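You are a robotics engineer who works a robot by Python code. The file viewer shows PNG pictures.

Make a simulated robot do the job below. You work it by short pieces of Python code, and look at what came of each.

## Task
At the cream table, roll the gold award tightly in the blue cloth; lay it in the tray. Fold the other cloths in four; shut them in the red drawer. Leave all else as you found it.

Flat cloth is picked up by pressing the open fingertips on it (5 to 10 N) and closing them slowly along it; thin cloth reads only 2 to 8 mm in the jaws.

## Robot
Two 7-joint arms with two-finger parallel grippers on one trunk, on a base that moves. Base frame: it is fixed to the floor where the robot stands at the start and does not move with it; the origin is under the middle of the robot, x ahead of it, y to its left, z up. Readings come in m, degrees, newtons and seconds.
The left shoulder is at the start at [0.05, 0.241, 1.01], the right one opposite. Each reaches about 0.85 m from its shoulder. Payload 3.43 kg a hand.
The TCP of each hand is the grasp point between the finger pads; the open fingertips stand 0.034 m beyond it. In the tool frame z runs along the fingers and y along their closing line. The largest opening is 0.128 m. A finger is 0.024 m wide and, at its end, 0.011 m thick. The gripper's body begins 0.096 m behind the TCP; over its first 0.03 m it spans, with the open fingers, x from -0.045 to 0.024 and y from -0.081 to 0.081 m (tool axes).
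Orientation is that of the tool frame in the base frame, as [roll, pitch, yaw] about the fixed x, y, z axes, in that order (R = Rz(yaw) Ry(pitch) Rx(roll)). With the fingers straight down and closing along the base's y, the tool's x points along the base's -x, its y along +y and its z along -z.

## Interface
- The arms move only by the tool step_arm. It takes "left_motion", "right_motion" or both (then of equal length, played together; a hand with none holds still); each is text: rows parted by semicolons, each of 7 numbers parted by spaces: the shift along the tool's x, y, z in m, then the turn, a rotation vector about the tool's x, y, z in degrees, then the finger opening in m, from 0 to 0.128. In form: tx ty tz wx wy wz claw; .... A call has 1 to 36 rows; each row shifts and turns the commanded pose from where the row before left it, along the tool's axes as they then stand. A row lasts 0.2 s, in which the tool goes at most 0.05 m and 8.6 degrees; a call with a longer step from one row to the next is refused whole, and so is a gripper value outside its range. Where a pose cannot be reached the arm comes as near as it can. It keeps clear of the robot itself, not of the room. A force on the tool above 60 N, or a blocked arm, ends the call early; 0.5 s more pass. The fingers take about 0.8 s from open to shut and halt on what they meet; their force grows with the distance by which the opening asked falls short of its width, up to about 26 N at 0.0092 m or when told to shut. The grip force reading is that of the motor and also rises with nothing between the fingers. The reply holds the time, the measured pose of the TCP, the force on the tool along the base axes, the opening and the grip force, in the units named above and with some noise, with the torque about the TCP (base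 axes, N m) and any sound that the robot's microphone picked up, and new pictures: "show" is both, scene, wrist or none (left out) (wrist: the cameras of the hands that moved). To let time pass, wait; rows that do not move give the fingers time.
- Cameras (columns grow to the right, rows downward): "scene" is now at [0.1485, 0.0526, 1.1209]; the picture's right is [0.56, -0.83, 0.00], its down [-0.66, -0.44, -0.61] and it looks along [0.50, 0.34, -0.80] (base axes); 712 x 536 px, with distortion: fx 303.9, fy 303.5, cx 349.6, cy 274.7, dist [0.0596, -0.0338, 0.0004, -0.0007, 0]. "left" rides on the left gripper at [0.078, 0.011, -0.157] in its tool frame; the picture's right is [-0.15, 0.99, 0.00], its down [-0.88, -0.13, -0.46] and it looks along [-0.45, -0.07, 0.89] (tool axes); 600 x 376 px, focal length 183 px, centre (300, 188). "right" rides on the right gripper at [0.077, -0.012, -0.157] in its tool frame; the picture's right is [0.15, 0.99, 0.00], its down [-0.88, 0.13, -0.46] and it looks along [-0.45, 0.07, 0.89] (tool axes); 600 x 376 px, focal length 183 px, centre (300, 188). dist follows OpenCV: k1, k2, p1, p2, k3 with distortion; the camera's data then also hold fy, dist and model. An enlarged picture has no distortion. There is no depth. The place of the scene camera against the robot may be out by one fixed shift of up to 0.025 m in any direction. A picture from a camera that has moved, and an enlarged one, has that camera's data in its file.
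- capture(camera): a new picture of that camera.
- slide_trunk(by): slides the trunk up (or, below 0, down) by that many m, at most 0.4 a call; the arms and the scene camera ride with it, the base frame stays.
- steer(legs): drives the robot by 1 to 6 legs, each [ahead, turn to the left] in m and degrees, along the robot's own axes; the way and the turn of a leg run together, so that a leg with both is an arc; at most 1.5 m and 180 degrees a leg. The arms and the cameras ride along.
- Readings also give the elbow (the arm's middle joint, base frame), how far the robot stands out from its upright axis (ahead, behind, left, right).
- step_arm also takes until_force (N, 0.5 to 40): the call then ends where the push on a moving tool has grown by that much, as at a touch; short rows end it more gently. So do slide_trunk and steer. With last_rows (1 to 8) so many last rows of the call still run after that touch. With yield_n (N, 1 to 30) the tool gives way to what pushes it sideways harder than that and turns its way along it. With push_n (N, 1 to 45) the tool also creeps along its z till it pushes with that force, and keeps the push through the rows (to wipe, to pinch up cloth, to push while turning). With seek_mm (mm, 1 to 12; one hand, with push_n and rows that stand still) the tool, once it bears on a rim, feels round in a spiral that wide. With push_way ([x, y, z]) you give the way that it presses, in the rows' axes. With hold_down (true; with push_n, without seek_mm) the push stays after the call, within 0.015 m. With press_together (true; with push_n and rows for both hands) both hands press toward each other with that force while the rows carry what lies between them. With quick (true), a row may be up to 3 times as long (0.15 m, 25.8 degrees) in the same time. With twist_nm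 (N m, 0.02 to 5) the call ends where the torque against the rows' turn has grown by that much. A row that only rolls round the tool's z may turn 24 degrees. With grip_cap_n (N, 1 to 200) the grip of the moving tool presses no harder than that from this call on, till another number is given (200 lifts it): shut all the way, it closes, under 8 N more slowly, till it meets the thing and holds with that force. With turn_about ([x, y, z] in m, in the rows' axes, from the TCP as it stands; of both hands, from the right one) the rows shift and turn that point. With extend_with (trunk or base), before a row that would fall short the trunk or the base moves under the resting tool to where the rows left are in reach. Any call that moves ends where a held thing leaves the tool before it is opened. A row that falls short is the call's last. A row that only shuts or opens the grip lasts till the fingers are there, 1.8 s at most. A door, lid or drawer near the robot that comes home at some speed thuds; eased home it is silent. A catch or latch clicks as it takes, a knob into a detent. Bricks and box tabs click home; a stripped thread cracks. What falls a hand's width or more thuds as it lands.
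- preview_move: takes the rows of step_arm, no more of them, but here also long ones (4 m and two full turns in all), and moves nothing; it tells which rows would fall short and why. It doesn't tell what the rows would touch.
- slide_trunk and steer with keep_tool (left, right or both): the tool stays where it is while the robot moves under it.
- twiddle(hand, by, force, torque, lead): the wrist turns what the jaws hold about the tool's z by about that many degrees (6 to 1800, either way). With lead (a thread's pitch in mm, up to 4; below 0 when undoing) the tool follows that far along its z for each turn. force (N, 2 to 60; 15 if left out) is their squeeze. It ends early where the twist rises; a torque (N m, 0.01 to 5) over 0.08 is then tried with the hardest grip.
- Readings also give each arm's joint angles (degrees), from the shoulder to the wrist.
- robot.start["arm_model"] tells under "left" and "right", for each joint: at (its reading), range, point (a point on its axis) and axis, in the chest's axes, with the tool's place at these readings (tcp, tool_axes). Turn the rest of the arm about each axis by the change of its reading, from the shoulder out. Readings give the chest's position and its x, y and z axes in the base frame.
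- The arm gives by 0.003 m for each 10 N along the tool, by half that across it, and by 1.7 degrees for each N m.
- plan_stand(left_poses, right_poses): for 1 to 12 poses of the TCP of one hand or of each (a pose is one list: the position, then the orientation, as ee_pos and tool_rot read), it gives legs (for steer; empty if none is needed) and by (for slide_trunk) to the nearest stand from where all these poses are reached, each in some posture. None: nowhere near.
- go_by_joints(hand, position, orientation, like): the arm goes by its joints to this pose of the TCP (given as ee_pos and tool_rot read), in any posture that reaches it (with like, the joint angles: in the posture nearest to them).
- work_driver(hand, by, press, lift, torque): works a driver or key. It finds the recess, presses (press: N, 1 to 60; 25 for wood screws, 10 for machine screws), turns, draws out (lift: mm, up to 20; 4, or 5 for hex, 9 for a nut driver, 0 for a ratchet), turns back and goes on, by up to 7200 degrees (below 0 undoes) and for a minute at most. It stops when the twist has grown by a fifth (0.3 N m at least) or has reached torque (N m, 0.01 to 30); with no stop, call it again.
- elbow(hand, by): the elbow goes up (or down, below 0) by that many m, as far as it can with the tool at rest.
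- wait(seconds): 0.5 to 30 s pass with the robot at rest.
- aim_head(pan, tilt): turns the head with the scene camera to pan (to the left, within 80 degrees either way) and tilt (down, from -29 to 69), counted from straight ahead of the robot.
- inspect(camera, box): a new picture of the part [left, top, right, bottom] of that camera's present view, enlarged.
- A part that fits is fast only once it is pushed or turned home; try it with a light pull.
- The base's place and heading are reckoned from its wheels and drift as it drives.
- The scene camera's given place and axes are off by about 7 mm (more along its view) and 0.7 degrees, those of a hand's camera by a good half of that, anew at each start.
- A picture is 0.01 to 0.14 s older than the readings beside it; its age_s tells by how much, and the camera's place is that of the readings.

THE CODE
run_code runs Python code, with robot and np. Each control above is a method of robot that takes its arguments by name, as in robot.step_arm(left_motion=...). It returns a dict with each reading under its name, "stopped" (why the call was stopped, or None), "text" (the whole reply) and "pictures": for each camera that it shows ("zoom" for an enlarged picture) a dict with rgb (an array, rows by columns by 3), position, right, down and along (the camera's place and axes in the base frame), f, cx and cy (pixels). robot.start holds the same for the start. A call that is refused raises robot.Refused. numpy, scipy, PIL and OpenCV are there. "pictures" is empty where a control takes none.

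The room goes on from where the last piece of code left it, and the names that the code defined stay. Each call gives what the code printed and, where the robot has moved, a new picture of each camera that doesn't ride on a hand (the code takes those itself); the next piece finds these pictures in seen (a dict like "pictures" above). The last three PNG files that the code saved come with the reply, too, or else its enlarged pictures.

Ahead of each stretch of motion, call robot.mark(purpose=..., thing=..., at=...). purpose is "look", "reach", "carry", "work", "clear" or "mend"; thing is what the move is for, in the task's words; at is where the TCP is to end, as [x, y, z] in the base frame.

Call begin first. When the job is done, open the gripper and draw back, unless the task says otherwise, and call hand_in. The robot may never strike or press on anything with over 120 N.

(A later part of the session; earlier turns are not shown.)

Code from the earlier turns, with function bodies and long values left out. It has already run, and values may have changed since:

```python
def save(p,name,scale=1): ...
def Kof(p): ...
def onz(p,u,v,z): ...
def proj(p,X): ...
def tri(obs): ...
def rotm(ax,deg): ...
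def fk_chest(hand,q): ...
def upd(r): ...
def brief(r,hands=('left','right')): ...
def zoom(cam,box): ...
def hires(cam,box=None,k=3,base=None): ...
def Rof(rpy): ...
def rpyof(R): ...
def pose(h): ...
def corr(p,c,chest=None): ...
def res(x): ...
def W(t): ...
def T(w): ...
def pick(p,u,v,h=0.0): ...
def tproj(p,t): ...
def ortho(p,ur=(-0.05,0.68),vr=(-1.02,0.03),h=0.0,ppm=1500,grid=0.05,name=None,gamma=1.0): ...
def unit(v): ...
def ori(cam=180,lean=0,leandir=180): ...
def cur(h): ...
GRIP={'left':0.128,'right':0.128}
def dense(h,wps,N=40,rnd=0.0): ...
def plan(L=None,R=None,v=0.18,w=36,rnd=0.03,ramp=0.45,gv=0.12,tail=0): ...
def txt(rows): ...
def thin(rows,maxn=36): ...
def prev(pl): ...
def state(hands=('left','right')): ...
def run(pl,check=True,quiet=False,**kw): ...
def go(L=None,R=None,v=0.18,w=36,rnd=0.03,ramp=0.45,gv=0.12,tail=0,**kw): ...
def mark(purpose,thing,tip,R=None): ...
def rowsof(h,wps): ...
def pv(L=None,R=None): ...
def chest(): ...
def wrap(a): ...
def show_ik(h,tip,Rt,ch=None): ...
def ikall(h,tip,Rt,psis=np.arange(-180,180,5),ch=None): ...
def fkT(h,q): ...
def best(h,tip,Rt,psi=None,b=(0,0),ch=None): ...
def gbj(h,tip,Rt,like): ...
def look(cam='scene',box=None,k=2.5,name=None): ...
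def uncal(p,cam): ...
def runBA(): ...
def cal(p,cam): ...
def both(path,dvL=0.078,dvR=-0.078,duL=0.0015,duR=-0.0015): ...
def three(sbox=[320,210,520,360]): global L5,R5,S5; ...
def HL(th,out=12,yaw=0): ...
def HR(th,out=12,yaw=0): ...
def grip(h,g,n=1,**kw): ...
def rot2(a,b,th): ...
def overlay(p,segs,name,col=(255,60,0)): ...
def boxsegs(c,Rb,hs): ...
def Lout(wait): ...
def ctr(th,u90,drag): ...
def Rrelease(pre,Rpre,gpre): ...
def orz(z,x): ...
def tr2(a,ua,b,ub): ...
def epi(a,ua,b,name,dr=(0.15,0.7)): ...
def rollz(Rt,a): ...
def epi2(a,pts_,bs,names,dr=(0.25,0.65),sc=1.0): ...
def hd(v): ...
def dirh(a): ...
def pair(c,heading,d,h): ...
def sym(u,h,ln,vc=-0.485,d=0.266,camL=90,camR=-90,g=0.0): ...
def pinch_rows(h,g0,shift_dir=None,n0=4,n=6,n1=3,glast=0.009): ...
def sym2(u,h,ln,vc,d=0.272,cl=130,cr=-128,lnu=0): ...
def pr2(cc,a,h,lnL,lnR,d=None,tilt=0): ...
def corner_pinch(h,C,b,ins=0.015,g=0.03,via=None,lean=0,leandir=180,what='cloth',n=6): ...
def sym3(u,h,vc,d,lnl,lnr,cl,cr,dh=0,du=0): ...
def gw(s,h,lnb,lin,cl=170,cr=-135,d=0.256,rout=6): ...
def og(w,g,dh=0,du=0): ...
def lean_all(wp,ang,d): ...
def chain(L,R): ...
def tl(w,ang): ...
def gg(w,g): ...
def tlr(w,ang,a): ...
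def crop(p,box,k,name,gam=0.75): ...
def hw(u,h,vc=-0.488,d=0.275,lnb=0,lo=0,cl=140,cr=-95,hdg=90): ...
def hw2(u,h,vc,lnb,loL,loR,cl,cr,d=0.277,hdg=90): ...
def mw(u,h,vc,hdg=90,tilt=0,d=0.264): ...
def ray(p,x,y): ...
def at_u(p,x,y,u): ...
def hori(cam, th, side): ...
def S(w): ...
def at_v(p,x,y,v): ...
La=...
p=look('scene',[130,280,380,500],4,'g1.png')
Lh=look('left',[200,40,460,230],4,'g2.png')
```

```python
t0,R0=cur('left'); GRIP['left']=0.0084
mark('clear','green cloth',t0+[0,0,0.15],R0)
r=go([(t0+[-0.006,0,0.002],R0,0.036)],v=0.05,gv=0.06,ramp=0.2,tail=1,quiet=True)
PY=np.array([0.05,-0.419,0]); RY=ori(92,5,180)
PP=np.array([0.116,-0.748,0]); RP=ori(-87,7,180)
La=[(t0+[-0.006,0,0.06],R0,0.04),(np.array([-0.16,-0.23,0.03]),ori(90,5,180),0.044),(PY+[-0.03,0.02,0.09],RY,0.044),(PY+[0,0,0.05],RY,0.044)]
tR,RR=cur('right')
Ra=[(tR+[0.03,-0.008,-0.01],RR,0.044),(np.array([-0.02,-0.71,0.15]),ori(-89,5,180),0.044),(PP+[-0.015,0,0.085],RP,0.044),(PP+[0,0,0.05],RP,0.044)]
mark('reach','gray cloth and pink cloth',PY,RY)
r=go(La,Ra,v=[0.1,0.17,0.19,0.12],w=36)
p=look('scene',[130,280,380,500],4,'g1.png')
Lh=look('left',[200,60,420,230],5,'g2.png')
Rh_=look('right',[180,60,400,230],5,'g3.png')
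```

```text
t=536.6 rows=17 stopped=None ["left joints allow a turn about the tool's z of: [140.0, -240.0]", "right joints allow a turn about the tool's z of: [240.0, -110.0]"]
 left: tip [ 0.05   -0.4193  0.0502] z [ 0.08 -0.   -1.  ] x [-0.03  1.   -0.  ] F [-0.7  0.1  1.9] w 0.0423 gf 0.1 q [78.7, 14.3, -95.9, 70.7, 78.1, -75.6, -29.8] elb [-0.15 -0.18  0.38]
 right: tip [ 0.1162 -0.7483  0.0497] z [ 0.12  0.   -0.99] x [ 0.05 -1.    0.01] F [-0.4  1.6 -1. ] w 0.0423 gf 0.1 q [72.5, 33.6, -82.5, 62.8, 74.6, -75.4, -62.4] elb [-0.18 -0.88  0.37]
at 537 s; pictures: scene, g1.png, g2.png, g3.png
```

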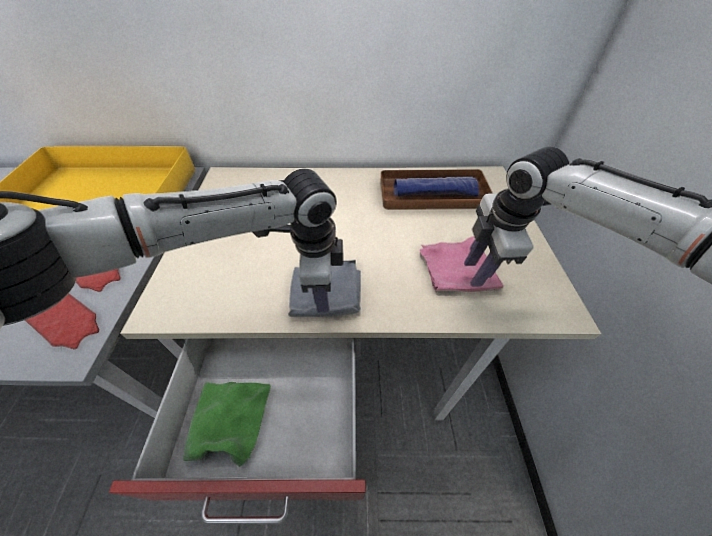

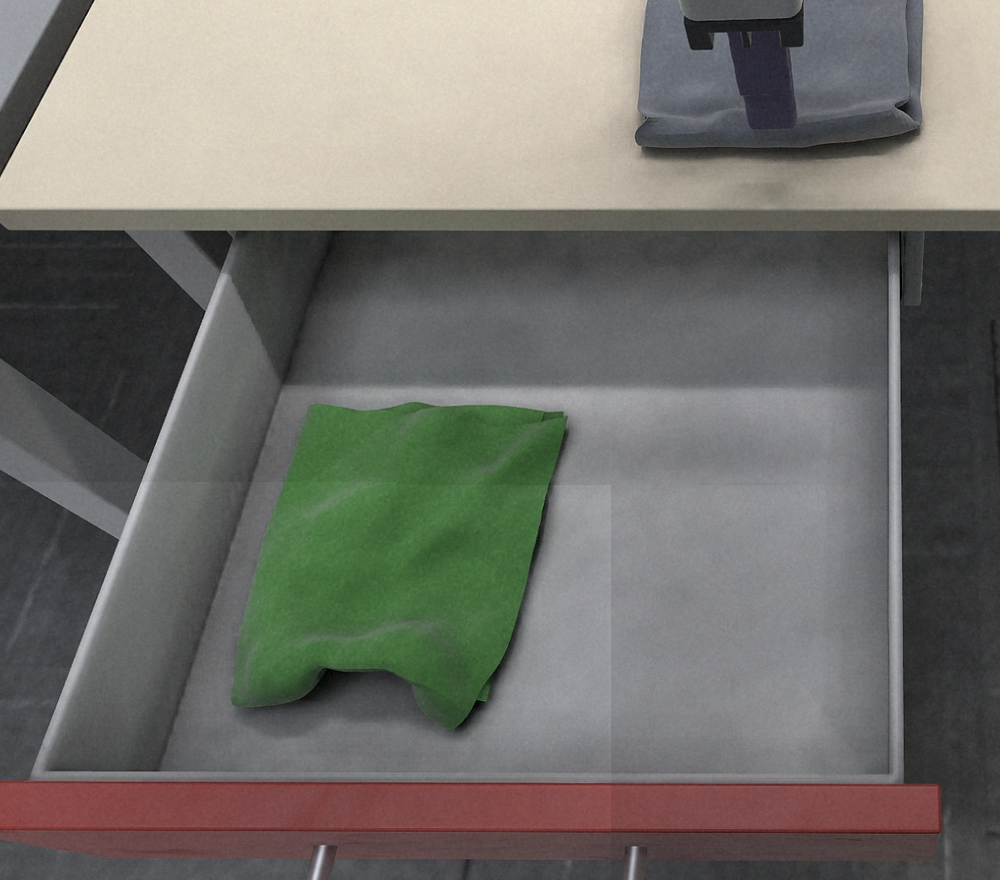

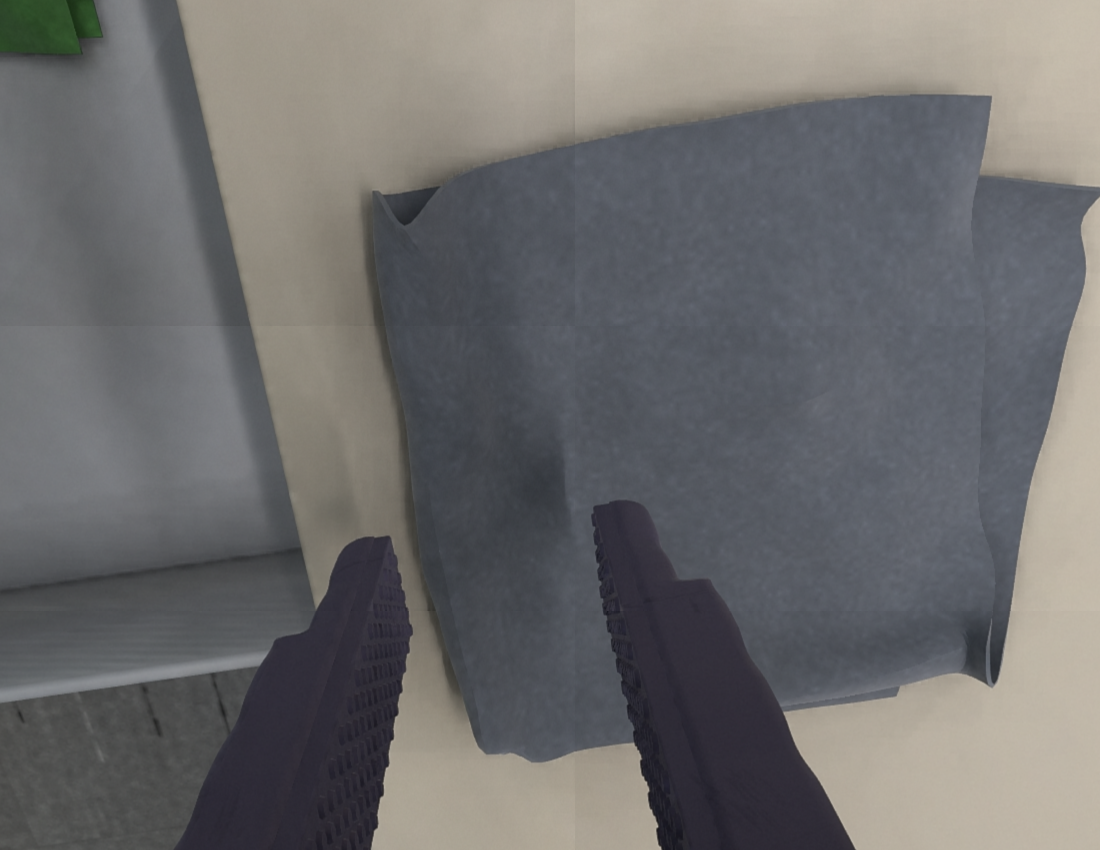

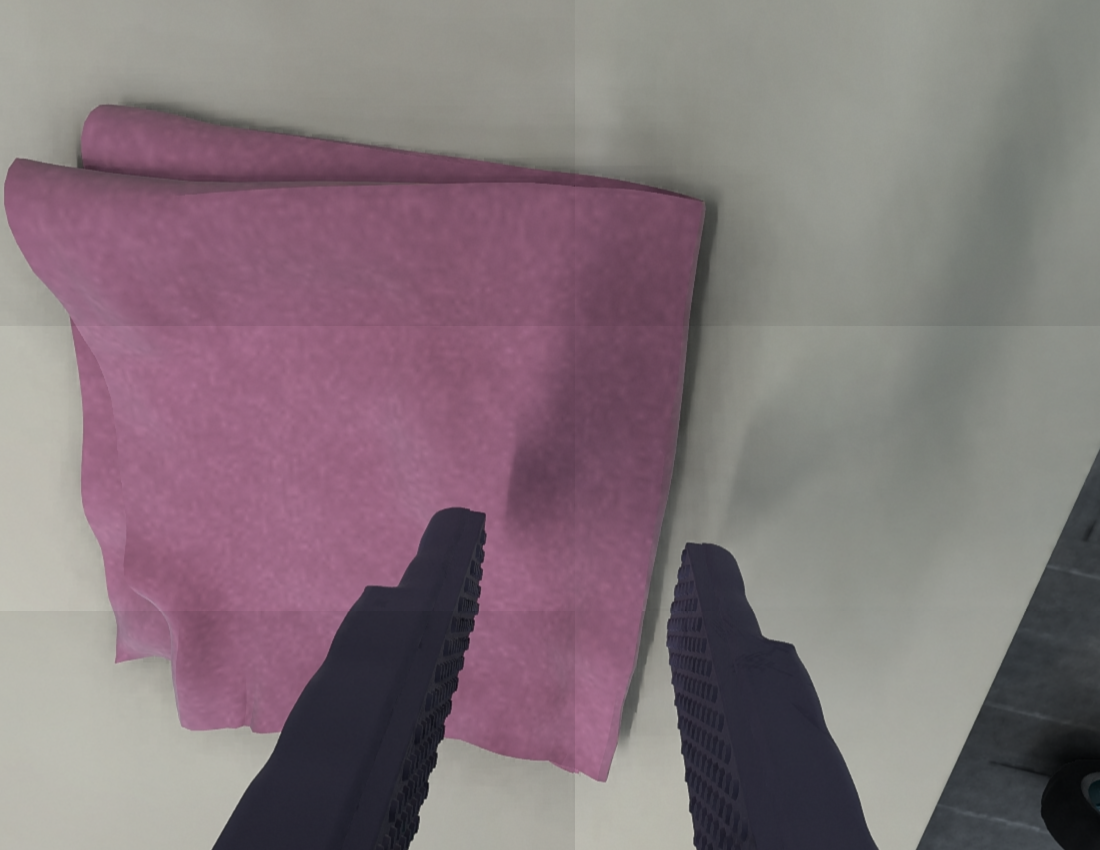

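```python
eg=[pick(Lh,x,y,0.016) for x,y in((402,380),(412,480),(424,570))]; ep=[pick(Rh_,x,y,0.014) for x,y in((682,400),(667,490),(650,590))]; print(eg,ep)
g0=0.04
PY=np.array([eg[1][0]-0.004+g0/2,-0.419,0]); PP=np.array([ep[1][0]-0.004+g0/2,-0.748,0]); print(PY,PP)
mark('work','gray cloth and pink cloth',PY,RY)
go([(PY+[0,0,0.033],RY,g0),(PY+[0,0,0.008],RY,g0)],[(PP+[0,0,0.033],RP,g0),(PP+[0,0,0.008],RP,g0)],v=0.06,rnd=0.005,quiet=True); state()
r=run({'left':pinch_rows('left',g0,n0=5,glast=0.014),'right':pinch_rows('right',g0,n0=5,glast=0.014)},push_n=7); GRIP['left']=GRIP['right']=0.0
Lh=look('left',[200,60,420,230],5,'g2.png')
Rh_=look('right',[180,60,400,230],5,'g3.png')
```

```text
[array([ 0.0358, -0.3824,  0.016 ]), array([ 0.0343, -0.4065,  0.016 ]), array([ 0.0336, -0.4304,  0.016 ])] [array([ 0.1049, -0.7833,  0.014 ]), array([ 0.1033, -0.7607,  0.014 ]), array([ 0.1014, -0.7331,  0.014 ])]
[ 0.0503 -0.419   0.    ] [ 0.1193 -0.748   0.    ]
 left: tip [ 0.051  -0.4195  0.0083] z [ 0.09 -0.   -1.  ] x [-0.03  1.   -0.01] F [0.3 0.5 2.4] w 0.0392 gf 0.1 q [75.2, 12.5, -98.3, 66.4, 76.7, -71.0, -31.0] elb [-0.15 -0.19  0.36]
 right: tip [ 0.1187 -0.7483  0.0083] z [ 0.12  0.   -0.99] x [ 0.06 -1.    0.01] F [-1.5 -1.6 -0.2] w 0.0392 gf 0.0 q [68.9, 30.8, -82.7, 57.1, 73.4, -71.0, -65.2] elb [-0.18 -0.86  0.35]
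t=542.9 rows=14 stopped=None ["left joints allow a turn about the tool's z of: [140.0, -210.0]", "right joints allow a turn about the tool's z of: [240.0, -100.0]"]
 left: tip [ 0.0527 -0.42    0.0029] z [ 0.1 -0.  -1. ] x [-0.03  1.   -0.01] F [ 1.6 -1.5  5.3] w 0.0042 gf 8.0 q [74.4, 12.1, -98.2, 65.3, 75.9, -70.2, -31.4] elb [-0.15 -0.2   0.36]
 right: tip [ 0.121  -0.747   0.0012] z [ 0.13  0.   -0.99] x [ 0.05 -1.    0.01] F [-2.9 -0.4  8.1] w 0.0101 gf 21.0 q [68.0, 30.0, -82.5, 55.9, 72.7, -69.6, -65.2] elb [-0.18 -0.86  0.34]
at 543 s; pictures: scene, g2.png, g3.png
```

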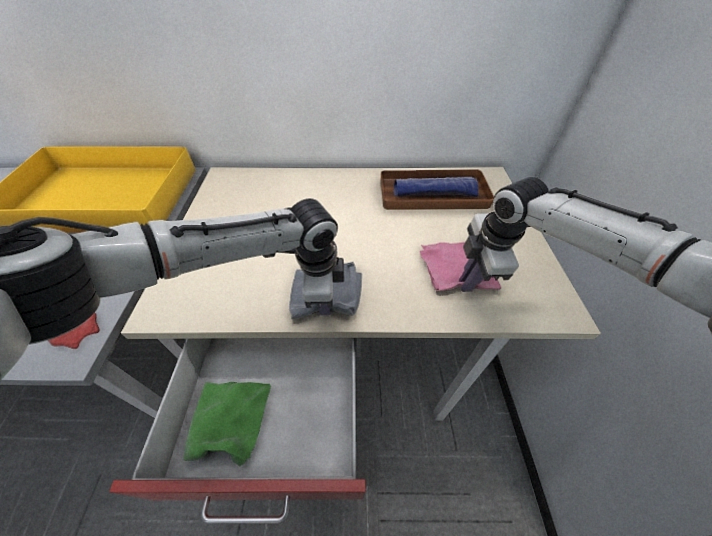

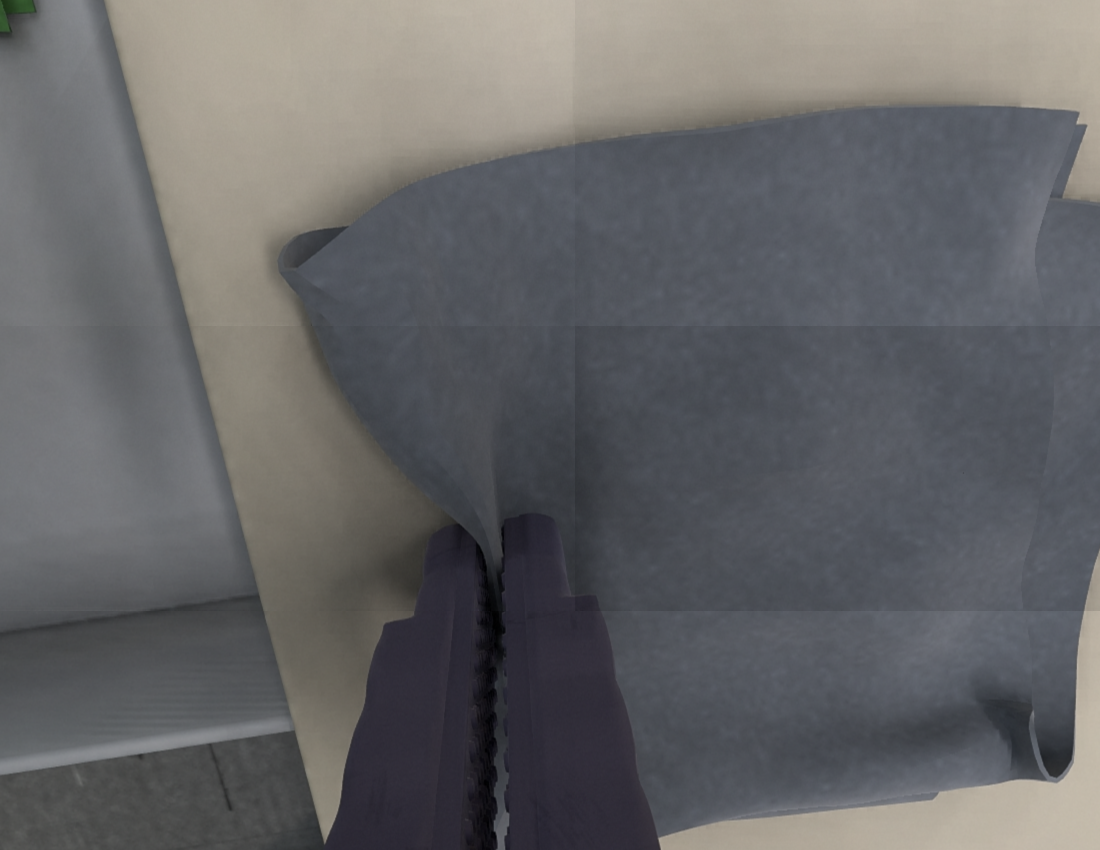

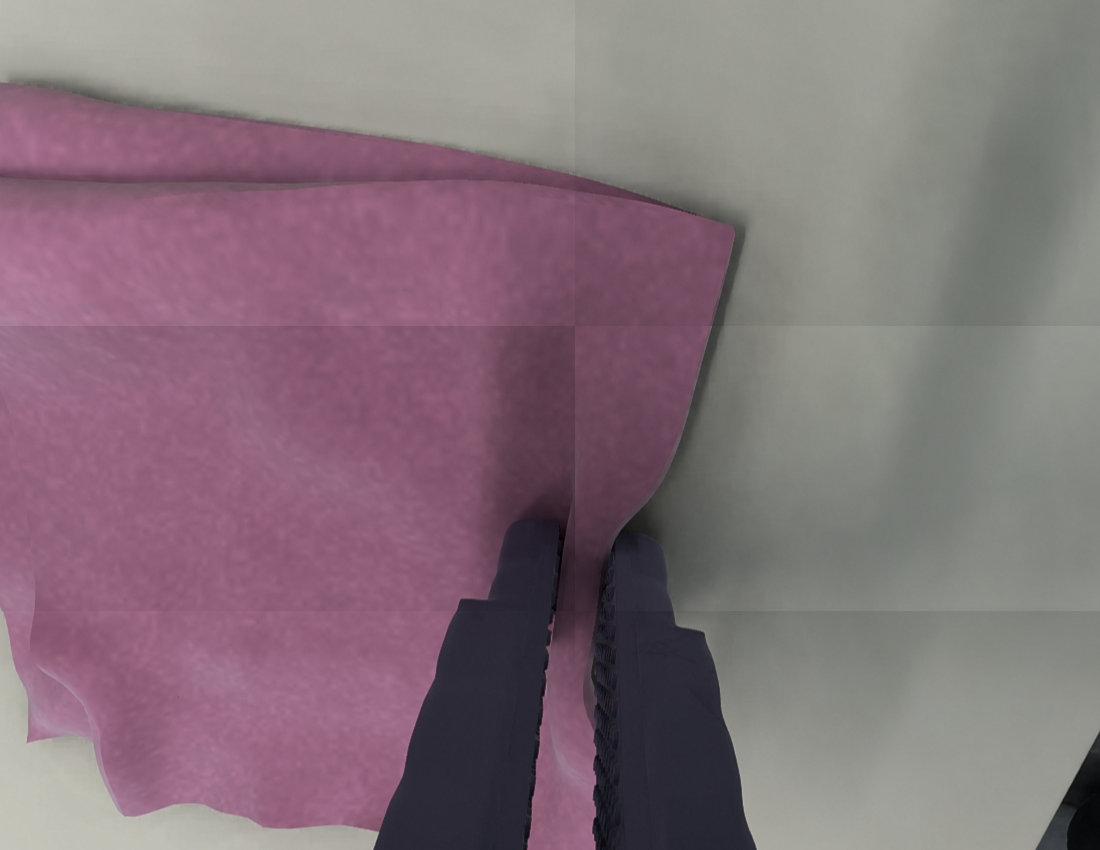

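```python
vL,vR=-0.212,-0.393
La=[(np.array([0.07,-0.415,0.07]),ori(91,14,180),0.0),(np.array([0.06,-0.39,0.165]),ori(90,20,180),0.0),(np.array([-0.03,vL-0.01,0.16]),ori(90,20,180),0.0),(np.array([-0.055,vL,0.075]),ori(90,22,180),0.0)]
Ra=[(np.array([0.14,-0.745,0.07]),ori(-88,14,180),0.0),(np.array([0.125,-0.72,0.165]),ori(-89,20,180),0.0),(np.array([-0.03,vR-0.04,0.16]),ori(-90,20,180),0.0),(np.array([-0.055,vR,0.06]),ori(-90,22,180),0.0)]
def lay(v,cam,dh): return [(np.array([-0.045,v,0.005+dh]),ori(cam,26,180),0.0),(np.array([-0.075,v,-0.028+dh]),ori(cam,28,180),0.0),(np.array([-0.125,v,-0.062+dh]),ori(cam,24,180),0.0),(np.array([-0.165,v,-0.077+dh]),ori(cam,16,180),0.0),(np.array([-0.178,v,-0.10+dh]),ori(cam,10,180),0.0),(np.array([-0.175,v,-0.134+dh]),ori(cam,6,180),0.0)]
print(chain(La+lay(vL,90,0.014),Ra+lay(vR,-90,0))[:600])
mark('carry','gray cloth and pink cloth',[-0.175,vL,-0.12],ori(90,6,180))
r=go(La,Ra,v=[0.1,0.13,0.14,0.11],w=30,rnd=0.04)
p=look('scene',[130,230,420,480],3.5,'g1.png')
Lh=look('left',[200,60,420,230],5,'g2.png')
Rh_=look('right',[180,60,400,230],5,'g3.png')
```

```text
every row is in reach
t=548.6 rows=26 stopped=None ["left joints allow a turn about the tool's z of: [170.0, -200.0]", "right joints allow a turn about the tool's z of: [200.0, -190.0]"]
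 left: tip [-0.0564 -0.2116  0.0718] z [ 0.36  0.01 -0.93] x [-0.01  1.    0.01] F [ 1.2 -0.3  0.7] w 0.0038 gf 7.7 q [80.3, 65.2, -104.6, 125.0, 51.7, -65.1, -19.9] elb [-0.3   0.03  0.41]
 right: tip [-0.056  -0.3944  0.0557] z [ 0.37 -0.   -0.93] x [ 0.   -1.    0.01] F [-1.1  1.1 -0.2] w 0.0098 gf 21.1 q [69.1, -1.9, -94.4, 89.9, 47.6, -88.3, 4.5] elb [-0.15 -0.69  0.33]
at 550 s; pictures: scene, g1.png, g2.png, g3.png
```

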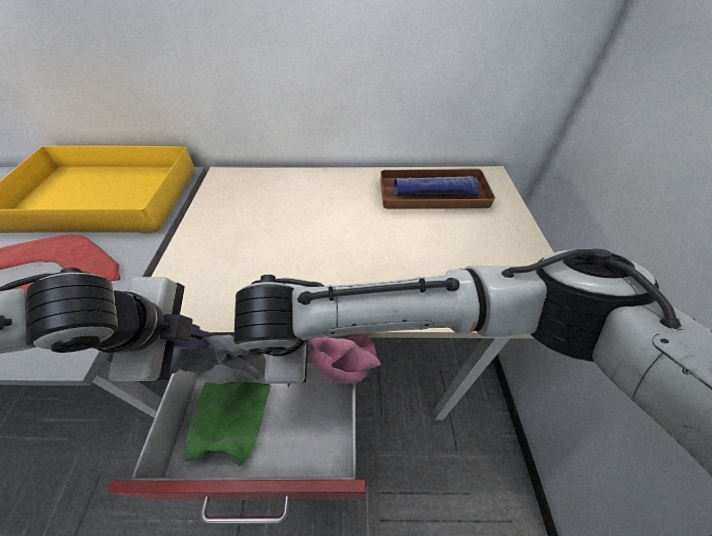

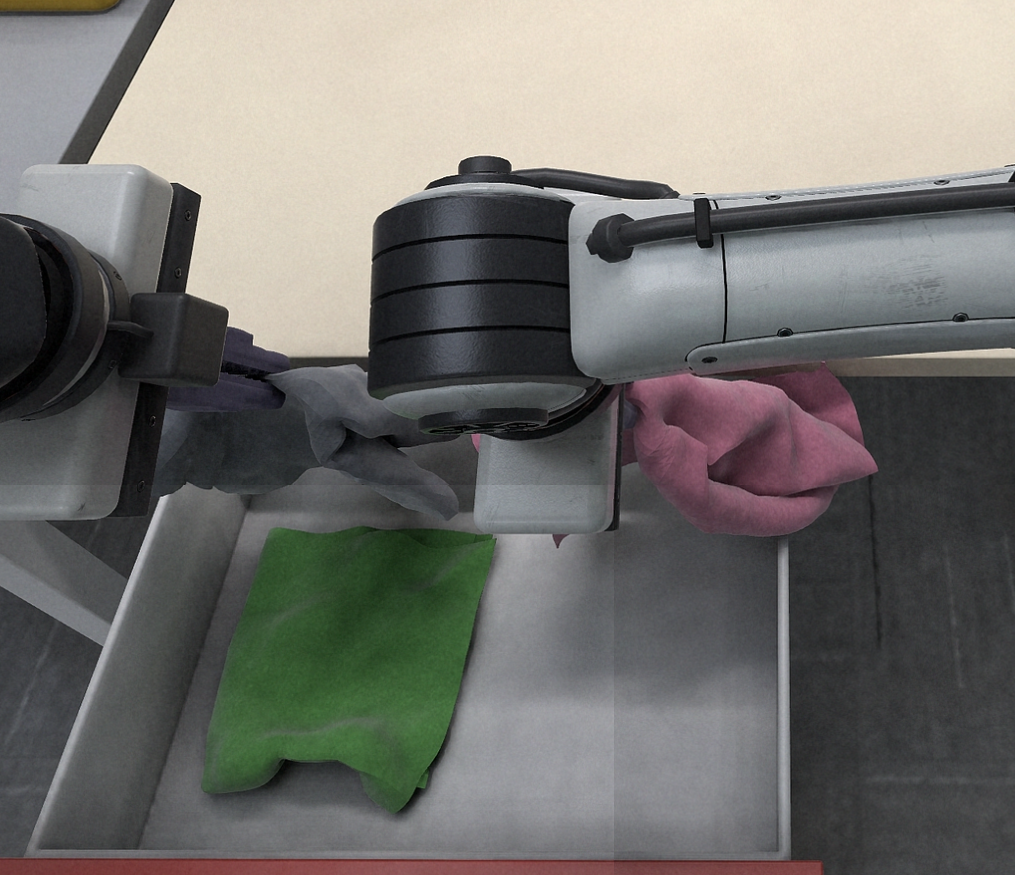

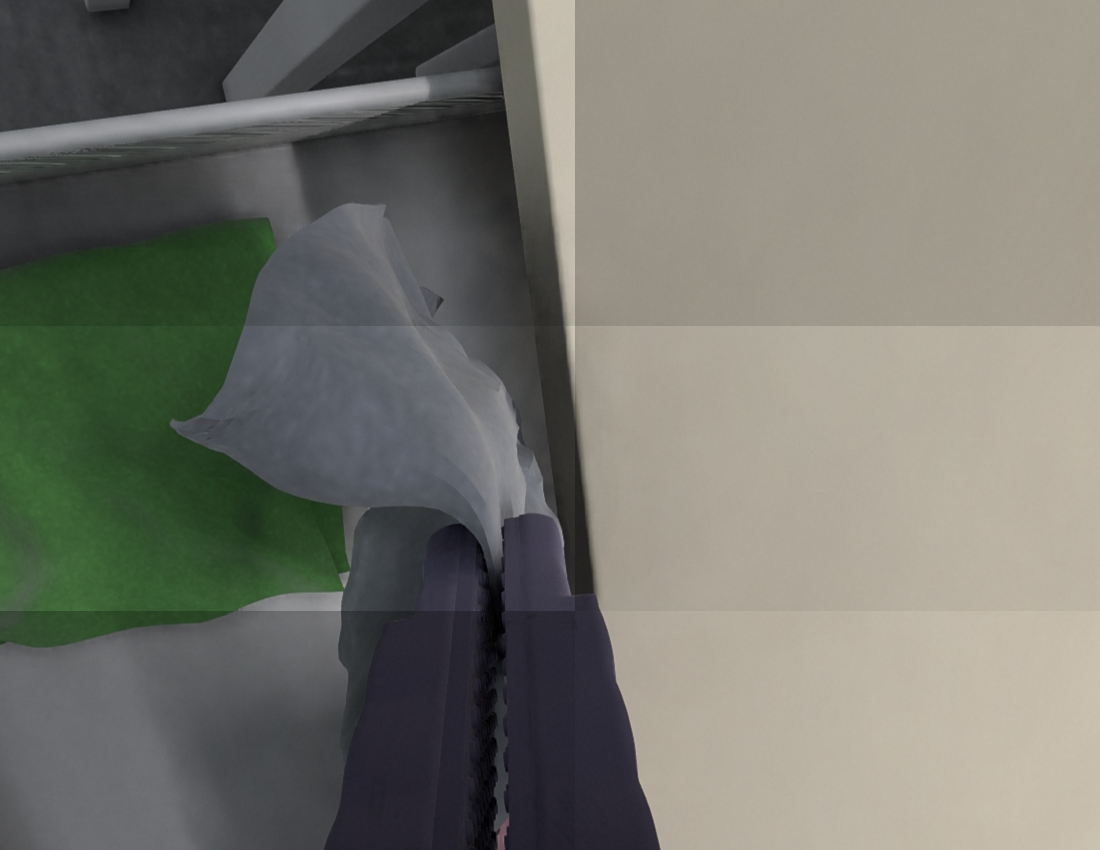

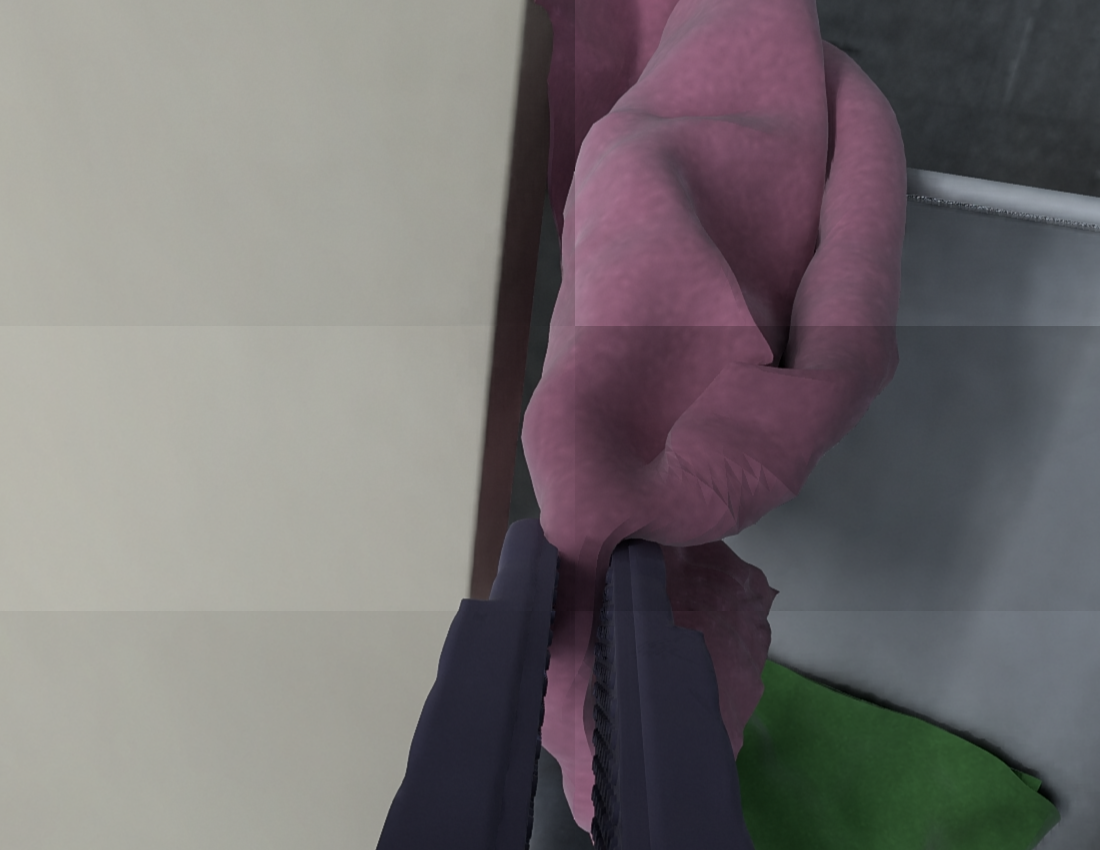

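```python
La=[(np.array([-0.047,vL,0.018]),ori(90,26,180),0.0),(np.array([-0.075,vL,-0.013]),ori(90,28,180),0.0),(np.array([-0.12,vL,-0.046]),ori(90,24,180),0.0)]
Ra=[(np.array([-0.06,-0.393,0.10]),ori(-90,22,180),0.0),(np.array([-0.065,-0.39,0.135]),ori(-90,22,180),0.0),(np.array([-0.065,-0.387,0.145]),ori(-90,22,180),0.0)]
mark('mend','pink cloth',Ra[-1][0],Ra[-1][1])
r=go(La,Ra,v=0.09,w=30,rnd=0.02)
p=look('scene',[130,280,420,500],3.5,'g1.png')
Lh=look('left',[200,40,460,230],4,'g2.png')
Rh_=look('right',[180,30,420,230],4,'g3.png')
```

```text
t=552.5 rows=11 stopped=None ["left joints allow a turn about the tool's z of: [190.0, -270.0]", "right joints allow a turn about the tool's z of: [180.0, -190.0]"]
 left: tip [-0.1194 -0.2125 -0.0465] z [ 0.41 -0.   -0.91] x [ 0.  1. -0.] F [ 2.  -0.2  0. ] w 0.0038 gf 7.9 q [59.1, 63.5, -110.5, 122.6, 19.4, -56.3, -2.1] elb [-0.32  0.03  0.36]
 right: tip [-0.0653 -0.3874  0.1448] z [ 0.37 -0.   -0.93] x [ 0. -1.  0.] F [ 0.5 -0.1 -0.8] w 0.0098 gf 20.3 q [76.7, -3.2, -87.2, 95.6, 55.1, -97.7, 5.8] elb [-0.14 -0.69  0.37]
at 553 s; pictures: scene, g1.png, g2.png, g3.png
```

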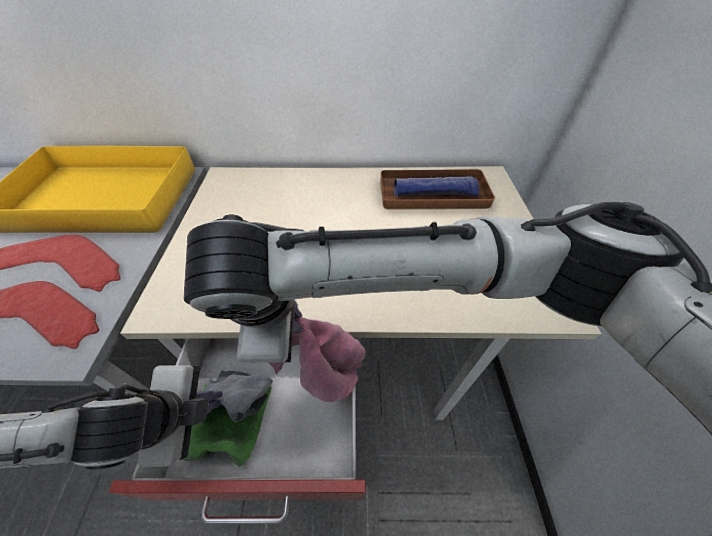

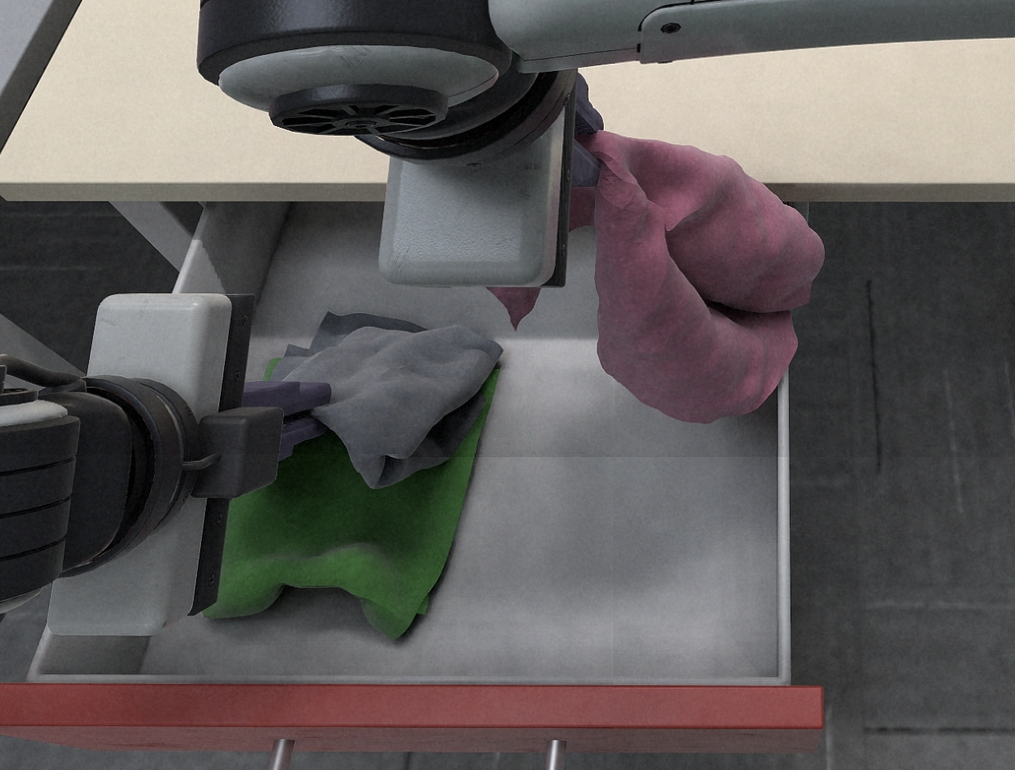

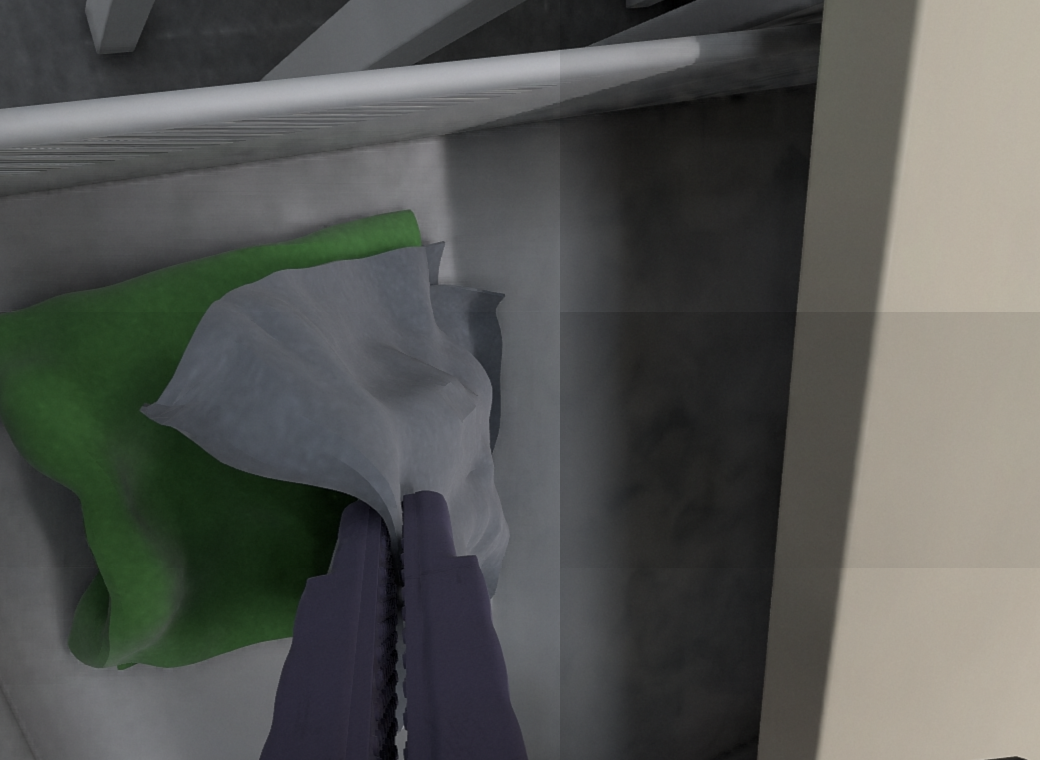

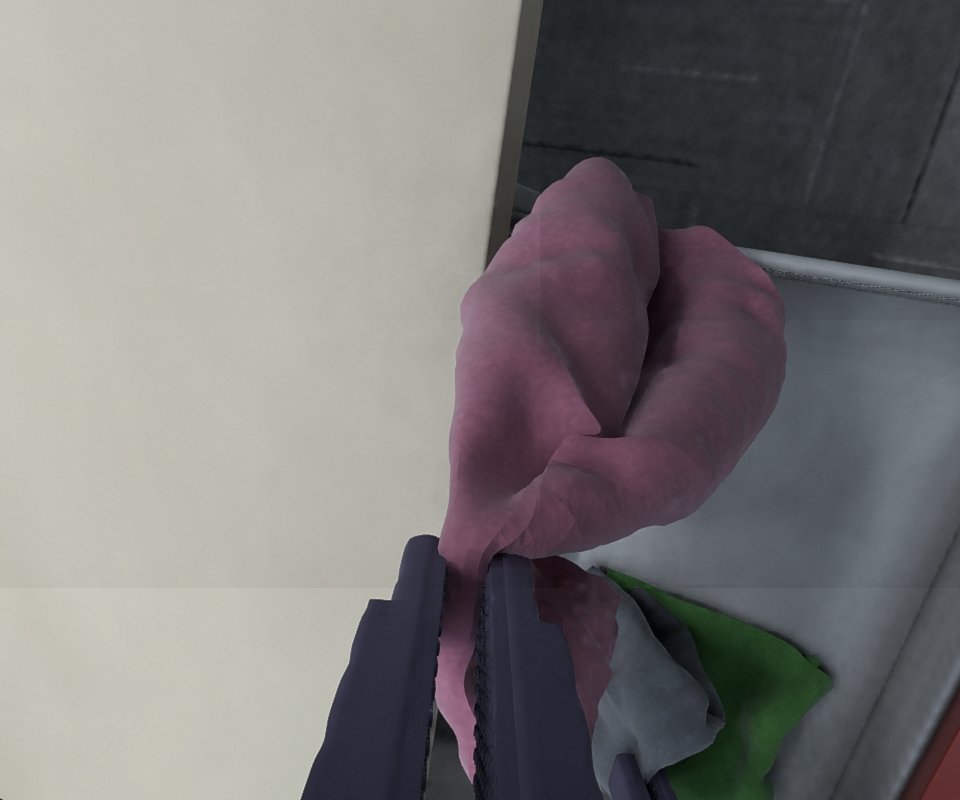

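```python
La=[(np.array([-0.162,vL,-0.06]),ori(90,16,180),0.0),(np.array([-0.180,vL,-0.083]),ori(90,10,180),0.0),(np.array([-0.179,vL,-0.113]),ori(90,6,180),0.0)]
mark('carry','gray cloth',La[-1][0],La[-1][1])
r=go(La,v=0.08,w=30,rnd=0.015)
p=look('scene',[130,280,420,500],3.5,'g1.png')
Lh=look('left',[200,40,460,230],4,'g2.png')
PS=look('scene',[260,295,380,415],6,'g3.png')
```

```text
t=555.1 rows=9 stopped=None ["left joints allow a turn about the tool's z of: [180.0, -270.0]"]
 left: tip [-0.1789 -0.2126 -0.1134] z [ 0.11 -0.   -0.99] x [ 0.  1. -0.] F [ 0.4 -0.2  1.9] w 0.0038 gf 7.4 q [59.1, 56.7, -114.3, 111.4, 41.2, -52.0, -13.3] elb [-0.29  0.01  0.34]
at 555 s; pictures: scene, g1.png, g2.png, g3.png
```

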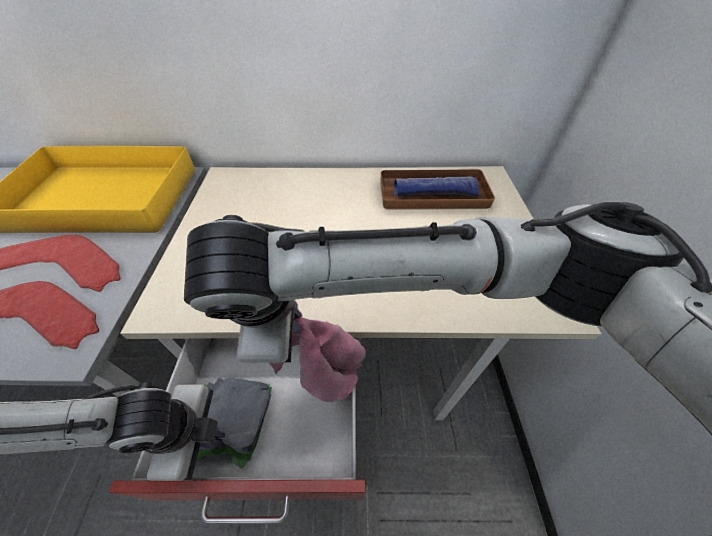

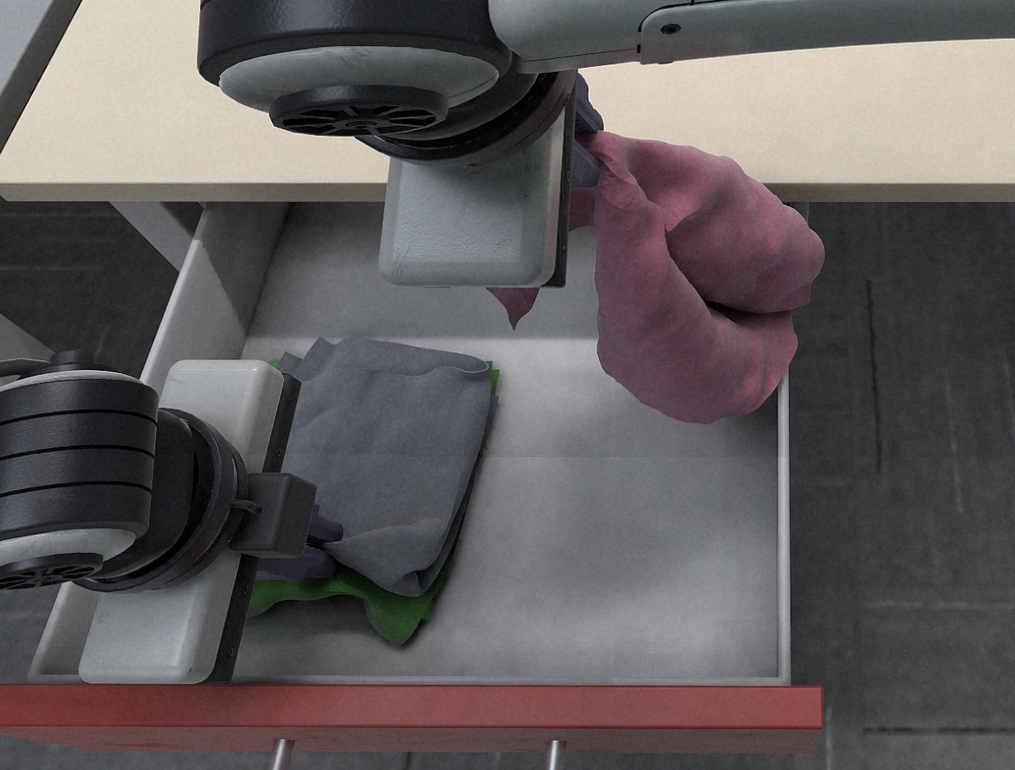

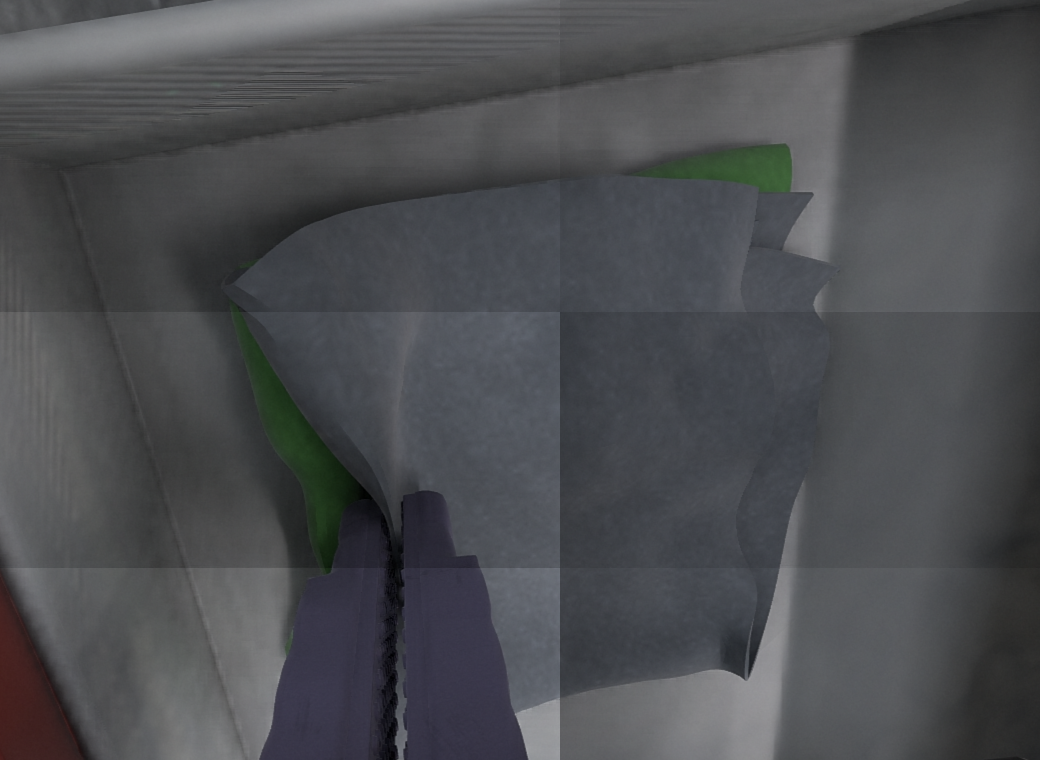

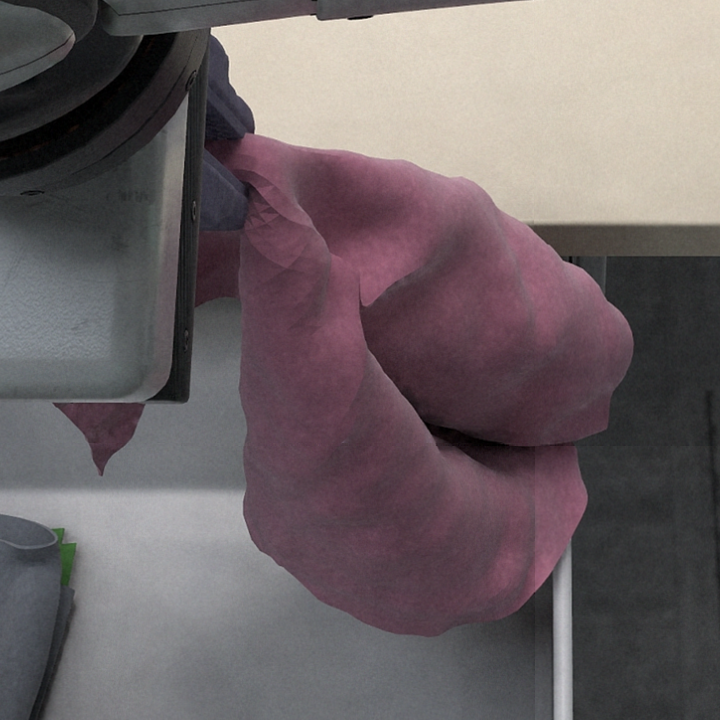

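```python
t0,R0=cur('left'); GRIP['left']=0.0038
mark('clear','gray cloth',[-0.15,-0.20,0.08],R0)
r=go([(t0+[-0.004,0,0.002],R0,0.032)],v=0.05,gv=0.06,ramp=0.2,tail=1,quiet=True)
r=go([(t0+[-0.004,0,0.06],R0,0.036),(np.array([-0.15,-0.19,0.09]),ori(90,14,100),0.04)],v=[0.1,0.16])
p=look('scene',[130,280,420,500],3.5,'g1.png')
Lh=look('left',[150,100,480,300],3.5,'g2.png')
print('beak',tr2(PS,(365,303),Rh_,(598,430)),'far end',tr2(PS,(608,430),Rh_,(652,197)))
```

```text
t=559.1 rows=10 stopped=None ["left joints allow a turn about the tool's z of: [120.0, -220.0]"]
 left: tip [-0.1504 -0.1905  0.0905] z [ 0.04 -0.24 -0.97] x [ 0.    0.97 -0.24] F [-0.1 -0.1 -1.7] w 0.0388 gf 0.1 q [83.1, 81.4, -101.8, 124.2, 87.6, -64.0, -49.2] elb [-0.39  0.06  0.43]
beak (array([-0.0821, -0.4269,  0.1   ]), 0.0001) far end (array([-0.0518, -0.502 , -0.0594]), 0.0017)
at 559 s; pictures: scene, g1.png, g2.png
```

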